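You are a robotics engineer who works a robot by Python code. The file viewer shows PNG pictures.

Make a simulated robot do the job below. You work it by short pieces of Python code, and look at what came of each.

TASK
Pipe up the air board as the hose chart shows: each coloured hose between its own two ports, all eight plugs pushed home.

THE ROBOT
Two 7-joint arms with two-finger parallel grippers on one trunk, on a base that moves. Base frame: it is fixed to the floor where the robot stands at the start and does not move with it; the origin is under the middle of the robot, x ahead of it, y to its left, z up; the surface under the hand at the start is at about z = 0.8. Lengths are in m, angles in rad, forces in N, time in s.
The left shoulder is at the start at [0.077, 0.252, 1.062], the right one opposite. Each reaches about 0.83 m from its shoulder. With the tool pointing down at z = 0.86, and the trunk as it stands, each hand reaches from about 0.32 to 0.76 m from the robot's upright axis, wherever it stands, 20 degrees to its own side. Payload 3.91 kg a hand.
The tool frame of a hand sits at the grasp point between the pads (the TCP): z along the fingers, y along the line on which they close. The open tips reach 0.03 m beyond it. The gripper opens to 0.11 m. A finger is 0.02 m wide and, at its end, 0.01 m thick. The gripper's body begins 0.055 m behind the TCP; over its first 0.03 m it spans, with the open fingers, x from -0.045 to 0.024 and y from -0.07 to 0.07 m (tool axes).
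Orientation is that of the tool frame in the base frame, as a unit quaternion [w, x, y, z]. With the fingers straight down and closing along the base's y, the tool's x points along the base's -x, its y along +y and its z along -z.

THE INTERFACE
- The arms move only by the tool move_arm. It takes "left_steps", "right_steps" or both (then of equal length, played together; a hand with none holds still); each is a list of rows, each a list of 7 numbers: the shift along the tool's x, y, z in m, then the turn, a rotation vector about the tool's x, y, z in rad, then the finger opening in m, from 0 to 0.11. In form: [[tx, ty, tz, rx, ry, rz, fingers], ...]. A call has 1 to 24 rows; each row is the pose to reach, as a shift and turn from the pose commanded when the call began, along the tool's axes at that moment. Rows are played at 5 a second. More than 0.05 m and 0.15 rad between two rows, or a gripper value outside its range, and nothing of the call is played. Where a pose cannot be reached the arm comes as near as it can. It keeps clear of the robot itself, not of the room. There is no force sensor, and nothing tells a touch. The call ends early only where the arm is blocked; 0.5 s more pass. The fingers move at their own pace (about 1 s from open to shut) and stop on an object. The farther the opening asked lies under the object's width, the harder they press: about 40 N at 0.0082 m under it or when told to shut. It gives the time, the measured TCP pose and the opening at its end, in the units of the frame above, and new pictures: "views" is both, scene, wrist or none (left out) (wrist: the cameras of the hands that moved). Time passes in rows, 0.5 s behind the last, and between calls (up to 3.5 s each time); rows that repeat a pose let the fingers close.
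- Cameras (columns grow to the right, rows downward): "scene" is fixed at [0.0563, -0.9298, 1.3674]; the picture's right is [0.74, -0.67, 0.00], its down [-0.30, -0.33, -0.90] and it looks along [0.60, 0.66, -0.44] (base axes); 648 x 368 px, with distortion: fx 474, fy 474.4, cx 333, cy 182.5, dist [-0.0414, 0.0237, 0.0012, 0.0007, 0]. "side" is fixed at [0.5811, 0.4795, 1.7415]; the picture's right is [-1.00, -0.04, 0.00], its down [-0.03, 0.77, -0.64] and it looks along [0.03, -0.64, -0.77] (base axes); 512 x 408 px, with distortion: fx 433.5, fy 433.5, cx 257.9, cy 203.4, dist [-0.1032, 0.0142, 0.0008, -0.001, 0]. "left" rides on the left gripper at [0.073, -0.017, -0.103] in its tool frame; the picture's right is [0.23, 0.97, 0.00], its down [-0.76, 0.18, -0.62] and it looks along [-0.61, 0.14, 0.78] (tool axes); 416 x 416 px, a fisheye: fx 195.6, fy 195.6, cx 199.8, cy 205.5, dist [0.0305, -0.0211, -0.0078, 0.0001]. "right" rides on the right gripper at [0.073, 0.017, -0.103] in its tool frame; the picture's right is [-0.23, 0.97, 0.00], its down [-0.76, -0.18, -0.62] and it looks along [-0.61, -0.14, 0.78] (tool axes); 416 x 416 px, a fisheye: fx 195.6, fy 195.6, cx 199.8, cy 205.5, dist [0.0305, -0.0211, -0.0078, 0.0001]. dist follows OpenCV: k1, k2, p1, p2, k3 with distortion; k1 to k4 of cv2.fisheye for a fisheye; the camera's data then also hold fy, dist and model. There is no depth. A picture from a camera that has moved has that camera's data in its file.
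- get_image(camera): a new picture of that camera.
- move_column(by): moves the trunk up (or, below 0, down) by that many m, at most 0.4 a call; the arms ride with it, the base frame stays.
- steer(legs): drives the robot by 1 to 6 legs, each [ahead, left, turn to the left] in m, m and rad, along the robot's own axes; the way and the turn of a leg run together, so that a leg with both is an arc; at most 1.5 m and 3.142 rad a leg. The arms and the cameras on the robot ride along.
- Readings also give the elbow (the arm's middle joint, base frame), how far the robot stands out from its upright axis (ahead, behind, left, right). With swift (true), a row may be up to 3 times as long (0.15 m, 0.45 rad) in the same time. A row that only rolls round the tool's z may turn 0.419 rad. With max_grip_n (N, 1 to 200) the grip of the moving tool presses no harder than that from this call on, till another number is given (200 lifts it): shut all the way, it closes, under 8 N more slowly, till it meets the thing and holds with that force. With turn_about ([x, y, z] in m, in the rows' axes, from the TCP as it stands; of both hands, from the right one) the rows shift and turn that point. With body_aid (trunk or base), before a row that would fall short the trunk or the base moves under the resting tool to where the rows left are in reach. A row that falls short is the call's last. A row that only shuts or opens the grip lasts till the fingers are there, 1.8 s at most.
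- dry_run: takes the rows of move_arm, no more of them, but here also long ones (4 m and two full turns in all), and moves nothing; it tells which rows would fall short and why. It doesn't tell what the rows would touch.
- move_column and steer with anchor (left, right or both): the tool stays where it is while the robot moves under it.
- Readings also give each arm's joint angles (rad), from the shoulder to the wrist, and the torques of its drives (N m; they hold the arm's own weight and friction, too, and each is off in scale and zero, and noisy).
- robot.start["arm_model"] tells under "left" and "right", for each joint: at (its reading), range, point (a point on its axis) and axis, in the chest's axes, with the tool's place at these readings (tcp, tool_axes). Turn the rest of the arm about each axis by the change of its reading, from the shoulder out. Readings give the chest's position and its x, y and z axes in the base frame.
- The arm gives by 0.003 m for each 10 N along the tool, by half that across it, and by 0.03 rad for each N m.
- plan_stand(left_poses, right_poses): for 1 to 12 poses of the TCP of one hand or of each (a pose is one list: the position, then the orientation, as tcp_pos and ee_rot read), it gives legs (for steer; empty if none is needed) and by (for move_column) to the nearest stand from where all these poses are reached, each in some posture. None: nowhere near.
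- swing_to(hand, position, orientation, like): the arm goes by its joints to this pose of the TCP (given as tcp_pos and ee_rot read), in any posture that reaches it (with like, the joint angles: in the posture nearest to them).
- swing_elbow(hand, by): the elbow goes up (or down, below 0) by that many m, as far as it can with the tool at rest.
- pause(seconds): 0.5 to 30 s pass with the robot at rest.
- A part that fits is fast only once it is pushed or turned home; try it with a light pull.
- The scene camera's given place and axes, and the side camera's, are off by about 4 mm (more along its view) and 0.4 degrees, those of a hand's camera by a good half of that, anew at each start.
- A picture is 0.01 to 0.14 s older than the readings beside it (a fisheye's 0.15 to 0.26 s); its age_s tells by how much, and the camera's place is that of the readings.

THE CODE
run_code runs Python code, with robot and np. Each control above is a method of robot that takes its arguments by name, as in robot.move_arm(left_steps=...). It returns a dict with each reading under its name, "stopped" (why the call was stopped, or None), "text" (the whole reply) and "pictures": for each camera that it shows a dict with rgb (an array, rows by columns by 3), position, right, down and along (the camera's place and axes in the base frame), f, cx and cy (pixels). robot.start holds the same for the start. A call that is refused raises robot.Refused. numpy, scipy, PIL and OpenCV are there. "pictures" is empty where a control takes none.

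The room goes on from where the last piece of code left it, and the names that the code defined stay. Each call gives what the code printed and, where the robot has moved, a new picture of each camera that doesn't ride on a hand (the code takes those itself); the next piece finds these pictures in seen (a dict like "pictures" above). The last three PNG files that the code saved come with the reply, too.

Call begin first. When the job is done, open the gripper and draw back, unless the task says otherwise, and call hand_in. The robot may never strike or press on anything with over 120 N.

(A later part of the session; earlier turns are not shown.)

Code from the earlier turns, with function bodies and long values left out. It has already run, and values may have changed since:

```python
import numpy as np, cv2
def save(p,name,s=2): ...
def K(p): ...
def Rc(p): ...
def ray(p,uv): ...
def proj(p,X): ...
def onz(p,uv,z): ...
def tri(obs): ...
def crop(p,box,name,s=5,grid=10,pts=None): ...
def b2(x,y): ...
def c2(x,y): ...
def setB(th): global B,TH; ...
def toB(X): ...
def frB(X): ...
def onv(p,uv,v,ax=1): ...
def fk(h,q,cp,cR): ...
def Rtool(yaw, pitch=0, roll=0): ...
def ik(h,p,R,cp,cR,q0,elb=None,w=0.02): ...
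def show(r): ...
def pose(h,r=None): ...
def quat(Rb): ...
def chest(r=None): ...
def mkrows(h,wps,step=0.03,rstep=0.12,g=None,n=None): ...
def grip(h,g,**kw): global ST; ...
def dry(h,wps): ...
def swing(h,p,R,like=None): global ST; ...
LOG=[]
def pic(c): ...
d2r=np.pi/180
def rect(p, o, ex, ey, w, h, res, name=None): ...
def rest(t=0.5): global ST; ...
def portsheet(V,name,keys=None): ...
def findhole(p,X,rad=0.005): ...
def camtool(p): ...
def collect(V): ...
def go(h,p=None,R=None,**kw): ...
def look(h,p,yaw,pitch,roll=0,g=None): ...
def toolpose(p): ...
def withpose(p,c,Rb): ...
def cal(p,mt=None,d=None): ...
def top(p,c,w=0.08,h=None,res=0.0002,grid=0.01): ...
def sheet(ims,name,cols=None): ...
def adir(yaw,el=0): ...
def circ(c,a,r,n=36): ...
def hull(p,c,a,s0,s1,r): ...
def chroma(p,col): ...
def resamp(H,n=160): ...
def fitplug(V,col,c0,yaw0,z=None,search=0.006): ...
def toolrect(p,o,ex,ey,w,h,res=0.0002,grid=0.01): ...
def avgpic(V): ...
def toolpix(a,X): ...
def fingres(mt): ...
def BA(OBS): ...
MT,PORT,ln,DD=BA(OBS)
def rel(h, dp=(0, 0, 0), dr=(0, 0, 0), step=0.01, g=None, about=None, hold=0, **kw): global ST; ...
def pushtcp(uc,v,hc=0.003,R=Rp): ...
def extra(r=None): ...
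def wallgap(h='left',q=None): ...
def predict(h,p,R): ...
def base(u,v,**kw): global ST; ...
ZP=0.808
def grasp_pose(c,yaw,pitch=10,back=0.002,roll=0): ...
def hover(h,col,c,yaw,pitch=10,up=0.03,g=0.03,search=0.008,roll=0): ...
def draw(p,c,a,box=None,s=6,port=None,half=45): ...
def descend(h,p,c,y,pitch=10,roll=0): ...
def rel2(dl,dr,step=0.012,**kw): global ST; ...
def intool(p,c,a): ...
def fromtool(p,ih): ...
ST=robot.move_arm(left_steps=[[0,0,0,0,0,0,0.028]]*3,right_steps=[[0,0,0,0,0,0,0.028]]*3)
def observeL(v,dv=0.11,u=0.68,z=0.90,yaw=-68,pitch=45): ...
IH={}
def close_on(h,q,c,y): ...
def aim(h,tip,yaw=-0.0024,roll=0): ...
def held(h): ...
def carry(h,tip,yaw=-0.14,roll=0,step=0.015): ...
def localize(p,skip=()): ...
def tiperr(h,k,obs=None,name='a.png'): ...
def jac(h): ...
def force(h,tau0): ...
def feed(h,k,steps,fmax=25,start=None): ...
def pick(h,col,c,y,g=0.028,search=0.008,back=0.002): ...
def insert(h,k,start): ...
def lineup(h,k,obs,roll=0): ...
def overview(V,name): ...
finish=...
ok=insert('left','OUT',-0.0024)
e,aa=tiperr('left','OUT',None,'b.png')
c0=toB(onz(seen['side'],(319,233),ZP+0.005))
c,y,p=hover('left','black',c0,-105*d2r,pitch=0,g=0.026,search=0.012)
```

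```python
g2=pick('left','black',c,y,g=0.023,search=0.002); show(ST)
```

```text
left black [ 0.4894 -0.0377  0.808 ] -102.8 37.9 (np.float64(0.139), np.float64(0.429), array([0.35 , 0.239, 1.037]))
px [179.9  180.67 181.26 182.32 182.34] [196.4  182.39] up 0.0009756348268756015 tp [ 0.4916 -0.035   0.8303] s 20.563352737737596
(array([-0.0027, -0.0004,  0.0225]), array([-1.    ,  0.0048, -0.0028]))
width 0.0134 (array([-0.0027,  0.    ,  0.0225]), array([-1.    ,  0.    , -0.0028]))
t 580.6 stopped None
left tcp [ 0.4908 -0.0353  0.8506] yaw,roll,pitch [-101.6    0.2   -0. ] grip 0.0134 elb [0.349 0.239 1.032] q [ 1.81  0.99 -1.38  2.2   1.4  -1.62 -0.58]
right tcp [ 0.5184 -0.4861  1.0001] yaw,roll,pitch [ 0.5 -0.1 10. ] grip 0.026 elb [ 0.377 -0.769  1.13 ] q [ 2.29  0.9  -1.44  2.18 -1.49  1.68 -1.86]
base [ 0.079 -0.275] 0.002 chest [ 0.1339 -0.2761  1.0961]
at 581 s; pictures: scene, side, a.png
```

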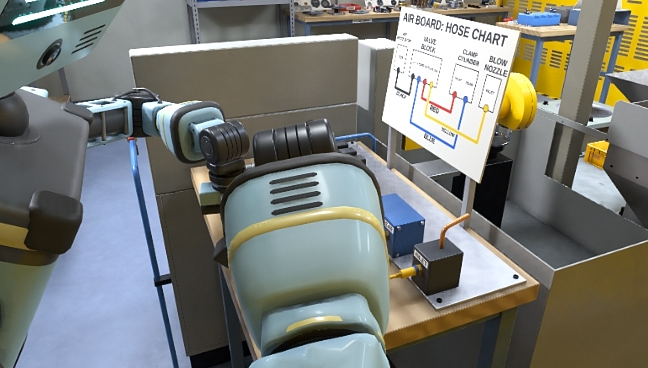

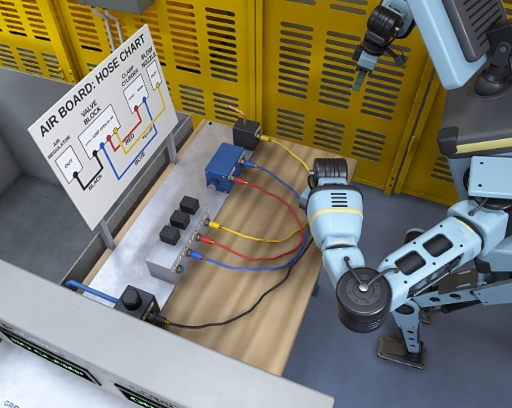

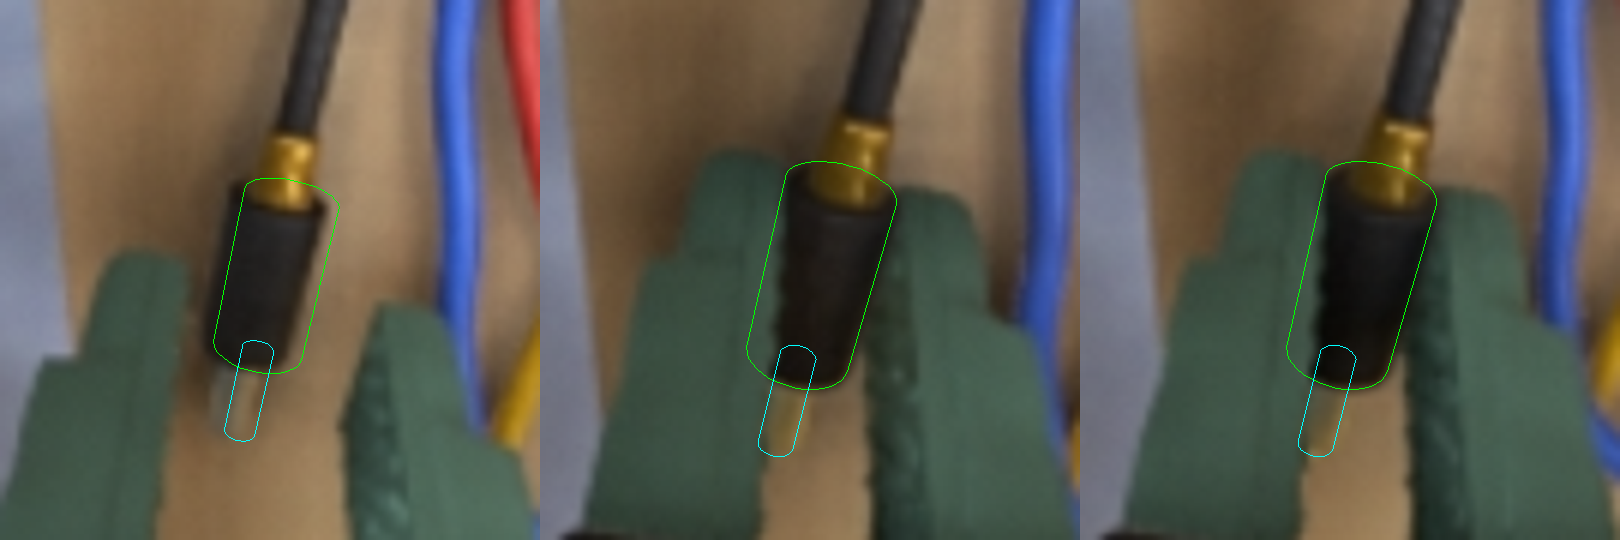

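```python
IH['left'][0][1]=0.0005
carry('left',(0.50,-0.045,0.885),-90)
carry('left',(0.58,0.03,0.895),-50)
base(0.16,-0.275); held('left'); print(pose('left')[0],wallgap())
carry('left',(0.71,0.14,0.895),-18)
carry('left',PORT['SUPPLY']-[0.025,0,-0.035],0)
est=lineup('left','SUPPLY',None); show(ST); print(wallgap())
p=LOG[-1]; save(p,'b.png',2)
```

```text
(np.float64(0.132), np.float64(0.425), array([0.343, 0.246, 1.056]))
(np.float64(0.123), np.float64(0.313), array([0.33 , 0.257, 1.064]))
[0.6398 0.0542 0.9191] (np.float64(0.123), np.float64(0.315), array([0.411, 0.255, 1.063]))
(np.float64(0.114), np.float64(0.21), array([0.397, 0.264, 1.064]))
(np.float64(0.112), np.float64(0.148), array([0.393, 0.266, 1.064]))
(np.float64(0.12), np.float64(0.149), array([0.404, 0.258, 1.051]))
no holes
tip-port mm [-13.01  -0.61  -0.08] axis [ 1.     -0.0019 -0.0014] w 0.0134 tau [13.7  5.2 10.6  1.  -0.  -0.1  0.1]
no holes
tip-port mm [-10.     0.39   0.24] axis [ 1.     -0.0016 -0.0017] w 0.0134 tau [13.3  5.5 10.   1.  -0.1 -0.1  0. ]
no holes
tip-port mm [-4.76 -0.21 -0.13] axis [ 1.     -0.0013 -0.0007] w 0.0134 tau [13.7  5.3 10.6  1.2 -0.  -0.1  0. ]
no holes
tip-port mm [-2.54  0.12  0.03] axis [ 1.     -0.0017 -0.0012] w 0.0134 tau [13.8  5.3 10.7  1.5 -0.1 -0.1  0. ]
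est [-2.51  0.03  0.01]
t 596.2 stopped None
left tcp [0.7207 0.2164 0.873 ] yaw,roll,pitch [-0.  -0.3 -0.2] grip 0.0134 elb [0.415 0.25  1.05 ] q [ 1.87  1.05 -1.27  1.29  1.44 -1.63  0.21]
right tcp [ 0.5974 -0.4851  0.9998] yaw,roll,pitch [ 0.5 -0.1 10. ] grip 0.026 elb [ 0.457 -0.77   1.134] q [ 2.28  0.9  -1.44  2.18 -1.49  1.68 -1.86]
base [ 0.16  -0.278] 0.004 chest [ 0.2129 -0.2767  1.0965]
(np.float64(0.127), np.float64(0.148), array([0.414, 0.251, 1.05 ]))
at 596 s; pictures: scene, side, a.png, b.png
```

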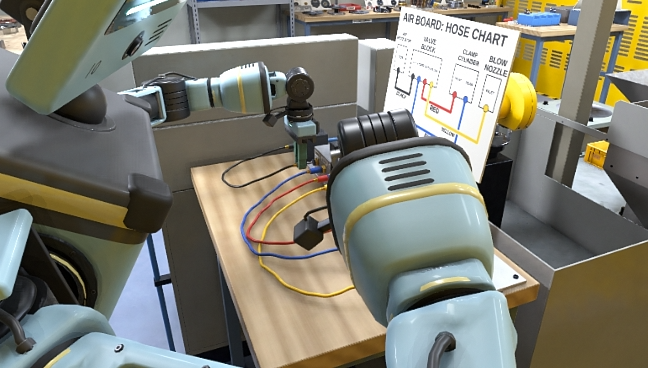

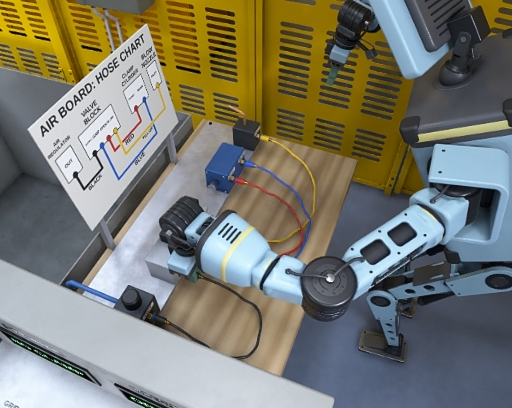

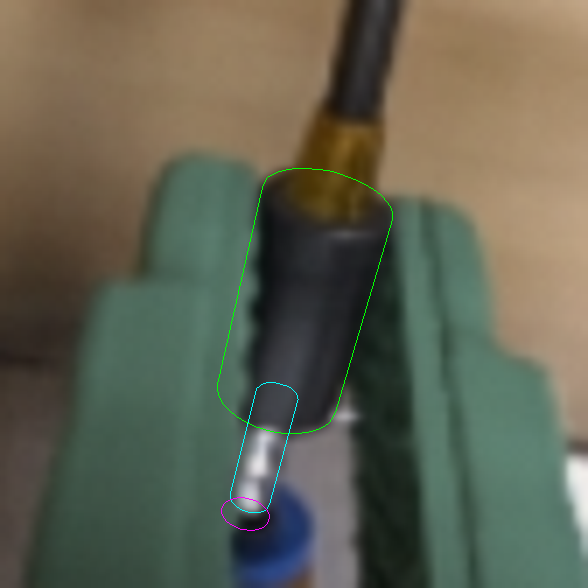

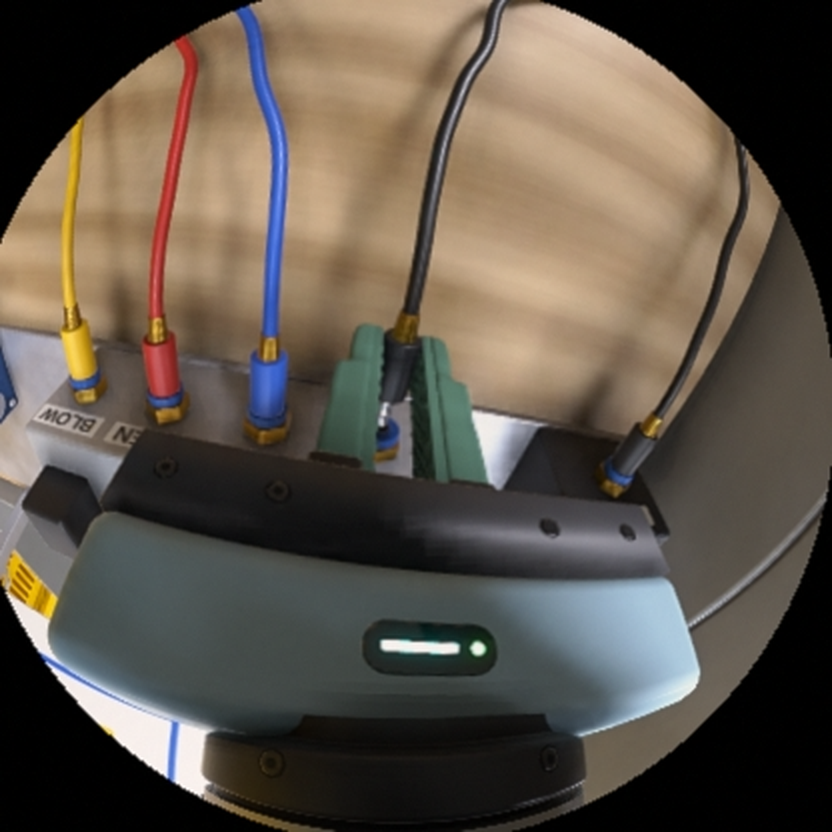

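```python
rel('left',(0,0.0003,0))
ok=insert('left','SUPPLY',-0.0025)
e,aa=tiperr('left','SUPPLY',None,'b.png')
if ok and e[0]>0.0155: finish('left','SUPPLY')
```

```text
cmd 1.0 tip [0.9 1.7 0.5] F [ 0.1 -0.   0.8] w 0.0134
cmd 4.0 tip [ 3.7  1.  -0. ] F [-1.8  1.4 -1.5] w 0.0134
cmd 7.0 tip [ 5.3  0.4 -0.5] F [-4.4  0.6 -1.8] w 0.0134
cmd 10.0 tip [ 8.7 -0.1  0.5] F [-3.7  0.1 -2.7] w 0.0134
cmd 13.0 tip [9.6 0.7 0.1] F [-7.2  0.4 -2. ] w 0.0134
cmd 16.0 tip [11.7  1.6 -0. ] F [-11.3  -0.4  -1.9] w 0.0133
cmd 18.0 tip [14.2  0.6 -0.7] F [-8.9 -1.3 -2.2] w 0.0133
cmd 20.0 tip [16.1  0.9 -1.1] F [-9.9 -0.8 -2.8] w 0.0133
cmd 22.0 tip [16.6  0.7 -0.8] F [-13.5  -0.4  -2.8] w 0.0133
cmd 24.0 tip [16.7  1.  -1.1] F [-18.7  -1.3  -2.4] w 0.0133
no holes
tip-port mm [16.68  1.03 -1.04] axis [ 0.9998 -0.0025 -0.0177] w 0.0133 tau [19.7 -0.2 14.5  0.7 -1.   3.5  0.1]
cmd 15.4 tip [15.7  1.5 -1. ] F [-1.   0.5 -2.8] w 0.0133
cmd 13.2 tip [16.4  1.  -1.1] F [ 6.4 -0.2 -2.2] w 0.0133
cmd 21.9 tip [16.7  1.4 -1.2] F [-12.6  -0.5  -2.2] w 0.0133
cmd 16.4 tip [16.2  1.2 -0.8] F [-3.2  1.1 -1.4] w 0.0133
no holes
at 617 s; pictures: scene, side, b.png, a.png
```

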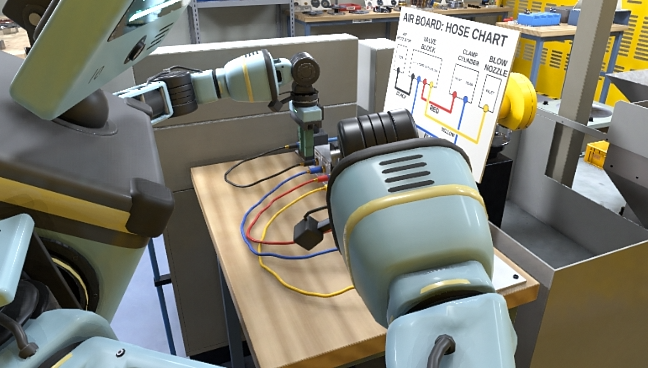

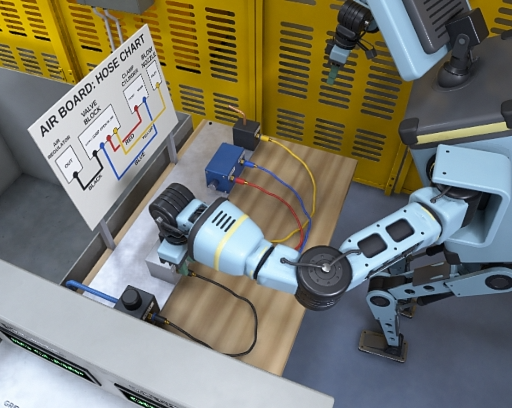

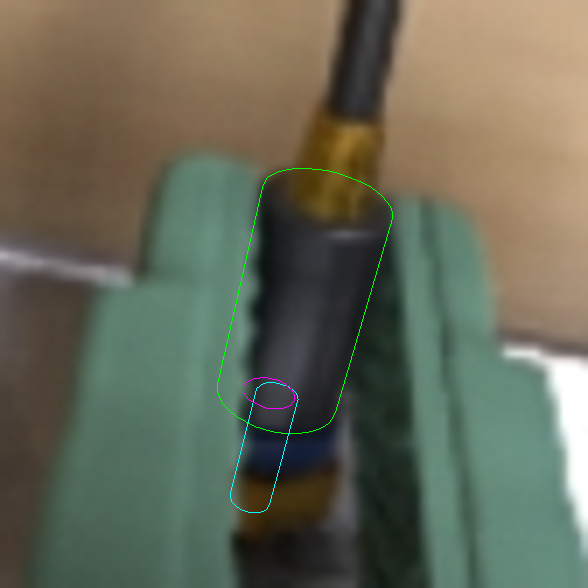

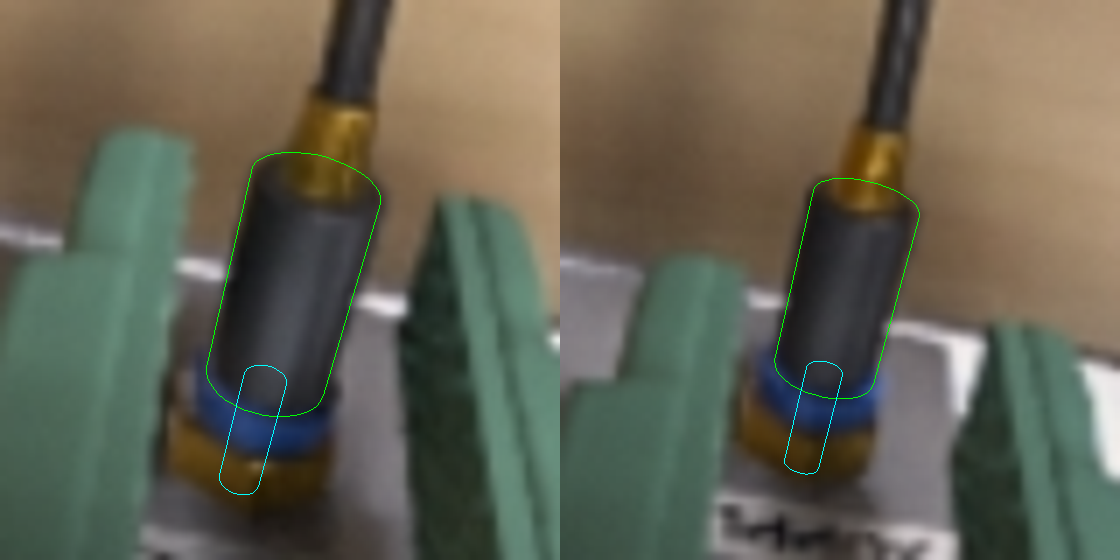

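```python
rel('left',(-0.01,0,0.04),step=0.02)
F1=cal(look('left',(0.738,0.165,0.94),90,0,g=0.05)); print(wallgap())
F2=cal(look('left',(0.738,0.26,0.94),90,0)); print(wallgap())
F3=cal(look('left',(0.738,0.32,0.94),90,0)); print(wallgap())
go('left',(0.66,0.15,1.0),Rtool(30*d2r,5*d2r),g=0.11); print(wallgap())
go('right',(0.68,-0.36,1.0),Rtool(-80*d2r),g=0.05)
F4=cal(look('right',(0.738,-0.32,0.945),-90,0))
F5=cal(look('right',(0.738,-0.22,0.945),-90,0))
go('right',(0.62,-0.36,1.02),Rtool(-20*d2r,5*d2r),g=0.11)
ims=[]
for k,p in [('OUT',F3),('SUPPLY',F2),('GRIP',F2),('OPEN',F1),('BLOW',F1),('FRONT',F5),('REAR',F5),('INLET',F4)]:
    im=top(p,PORT[k]-[0.01,0,0],0.04,0.07,0.000125); cv2.putText(im,k,(110,550),0,0.8,(0,255,0),2); ims.append(im)
sheet(ims,'a.png',4)
```

```text
left [0.7382 0.1666 0.9397] elb [0.444 0.233 1.07 ] [ 2.    0.96 -1.24  1.3   1.45 -1.79  1.89]
(np.float64(0.146), np.float64(0.224), array([0.445, 0.232, 1.068]))
left [0.7389 0.2603 0.9409] elb [0.435 0.238 1.078] [ 2.05  0.99 -1.27  1.05  1.41 -1.76  1.61]
(np.float64(0.12), np.float64(0.13), array([0.436, 0.239, 1.077]))
left [0.737  0.3181 0.9407] elb [0.444 0.232 1.081] [ 2.07  0.96 -1.26  0.79  1.36 -1.75  1.38]
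(np.float64(0.06), np.float64(0.071), array([0.445, 0.232, 1.082]))
(np.float64(0.106), np.float64(0.201), array([0.384, 0.272, 1.092]))
right [ 0.7368 -0.3213  0.9456] elb [ 0.561 -0.576  1.117] [ 2.19  0.23 -1.56  1.29 -1.5   1.62 -0.52]
right [ 0.7387 -0.2204  0.944 ] elb [ 0.561 -0.469  1.119] [ 2.18 -0.08 -1.56  0.96 -1.51  1.62 -0.52]
at 636 s; pictures: scene, side, a.png
```

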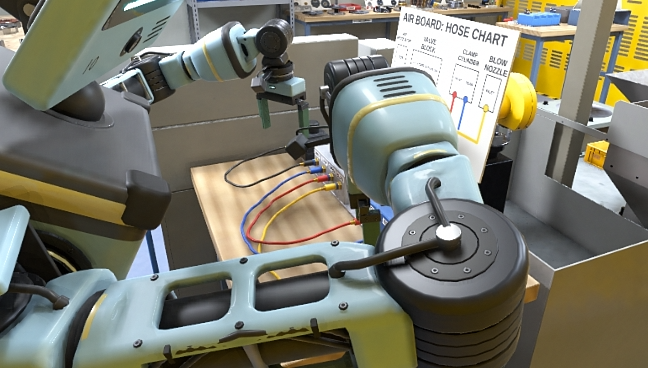

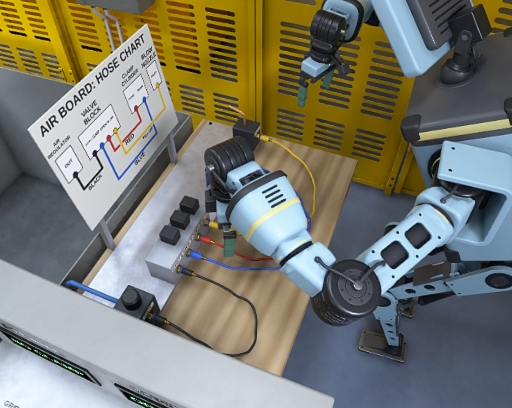

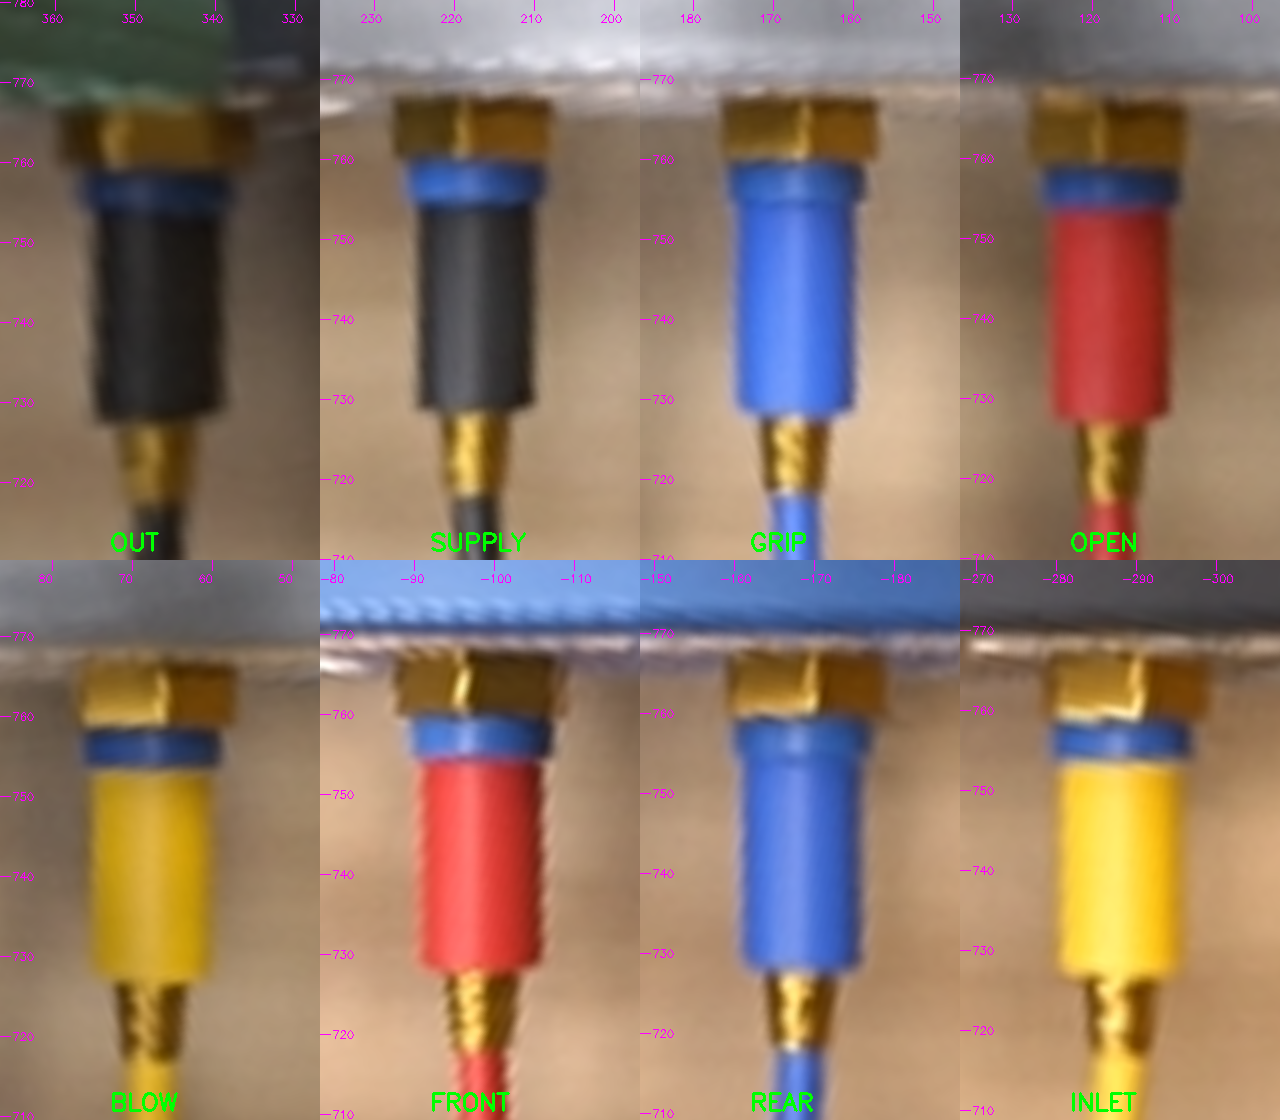

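```python
base(-0.06,-0.275); rest(3); show(ST)
f=pic('side'); crop(f,(20,20,380,380),'a.png',3,0);
```

```text
t 641.2 stopped None
left tcp [0.4417 0.1538 0.9991] yaw,roll,pitch [30.  -0.1  4.9] grip 0.1102 elb [0.164 0.274 1.094] q [ 2.04  1.17 -1.2   1.74  1.52 -1.84  1.06]
right tcp [ 0.4034 -0.356   1.0204] yaw,roll,pitch [-19.5   0.1   5. ] grip 0.1097 elb [ 0.319 -0.65   1.15 ] q [ 2.28  0.46 -1.42  1.87 -1.43  1.76 -1.38]
base [-0.061 -0.276] 0.005 chest [-0.0056 -0.2737  1.1016]
at 641 s; pictures: scene, side, a.png
```

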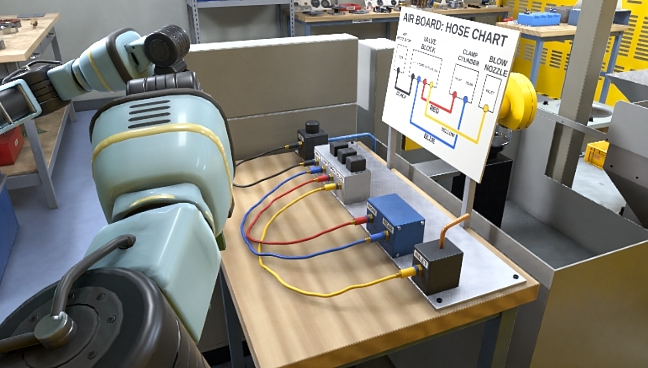

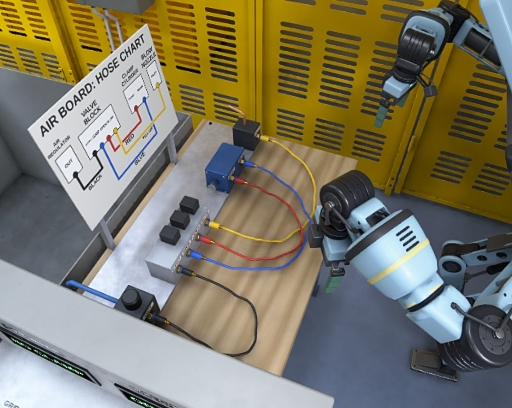

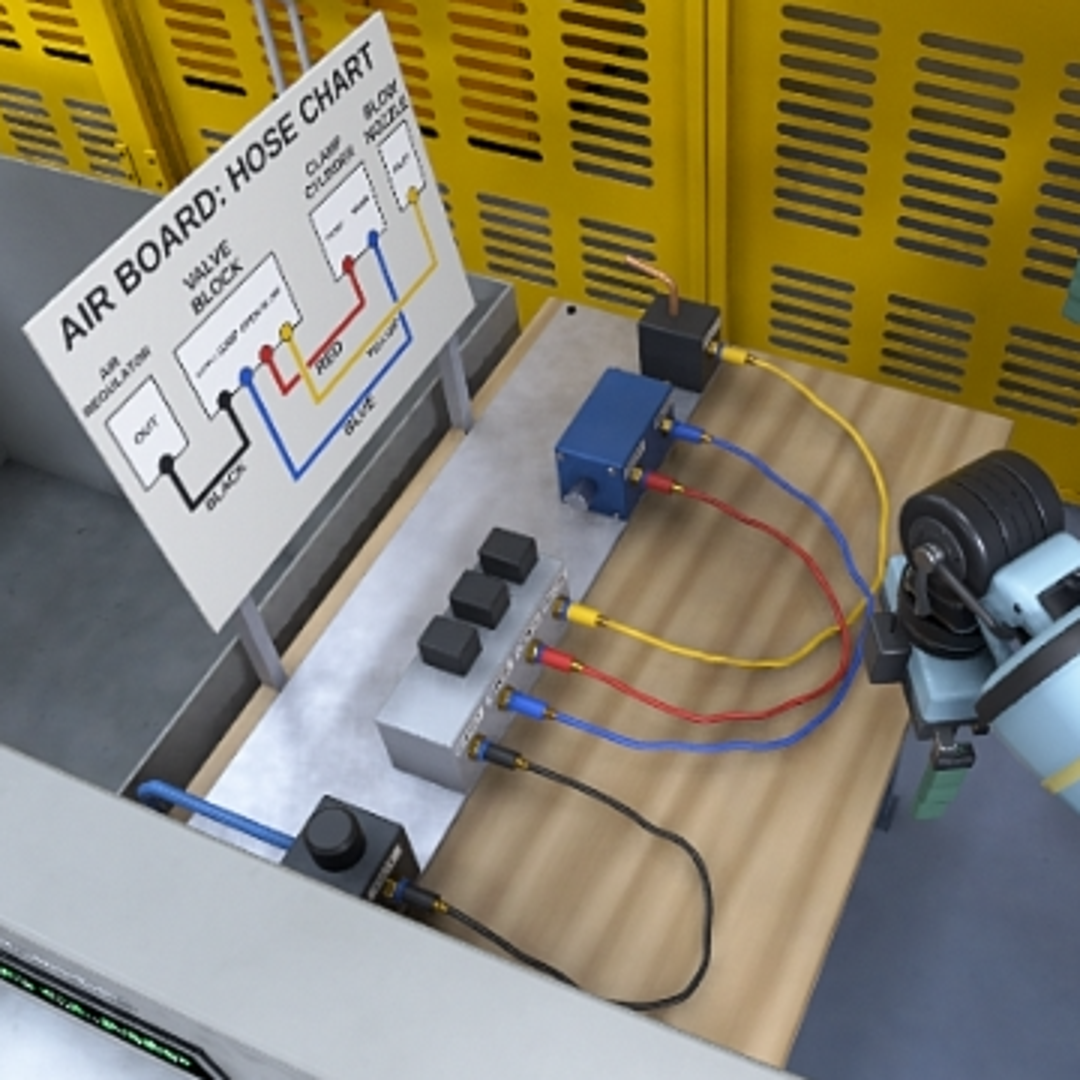

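Request:
hand_in()

```text
Handed in.
```

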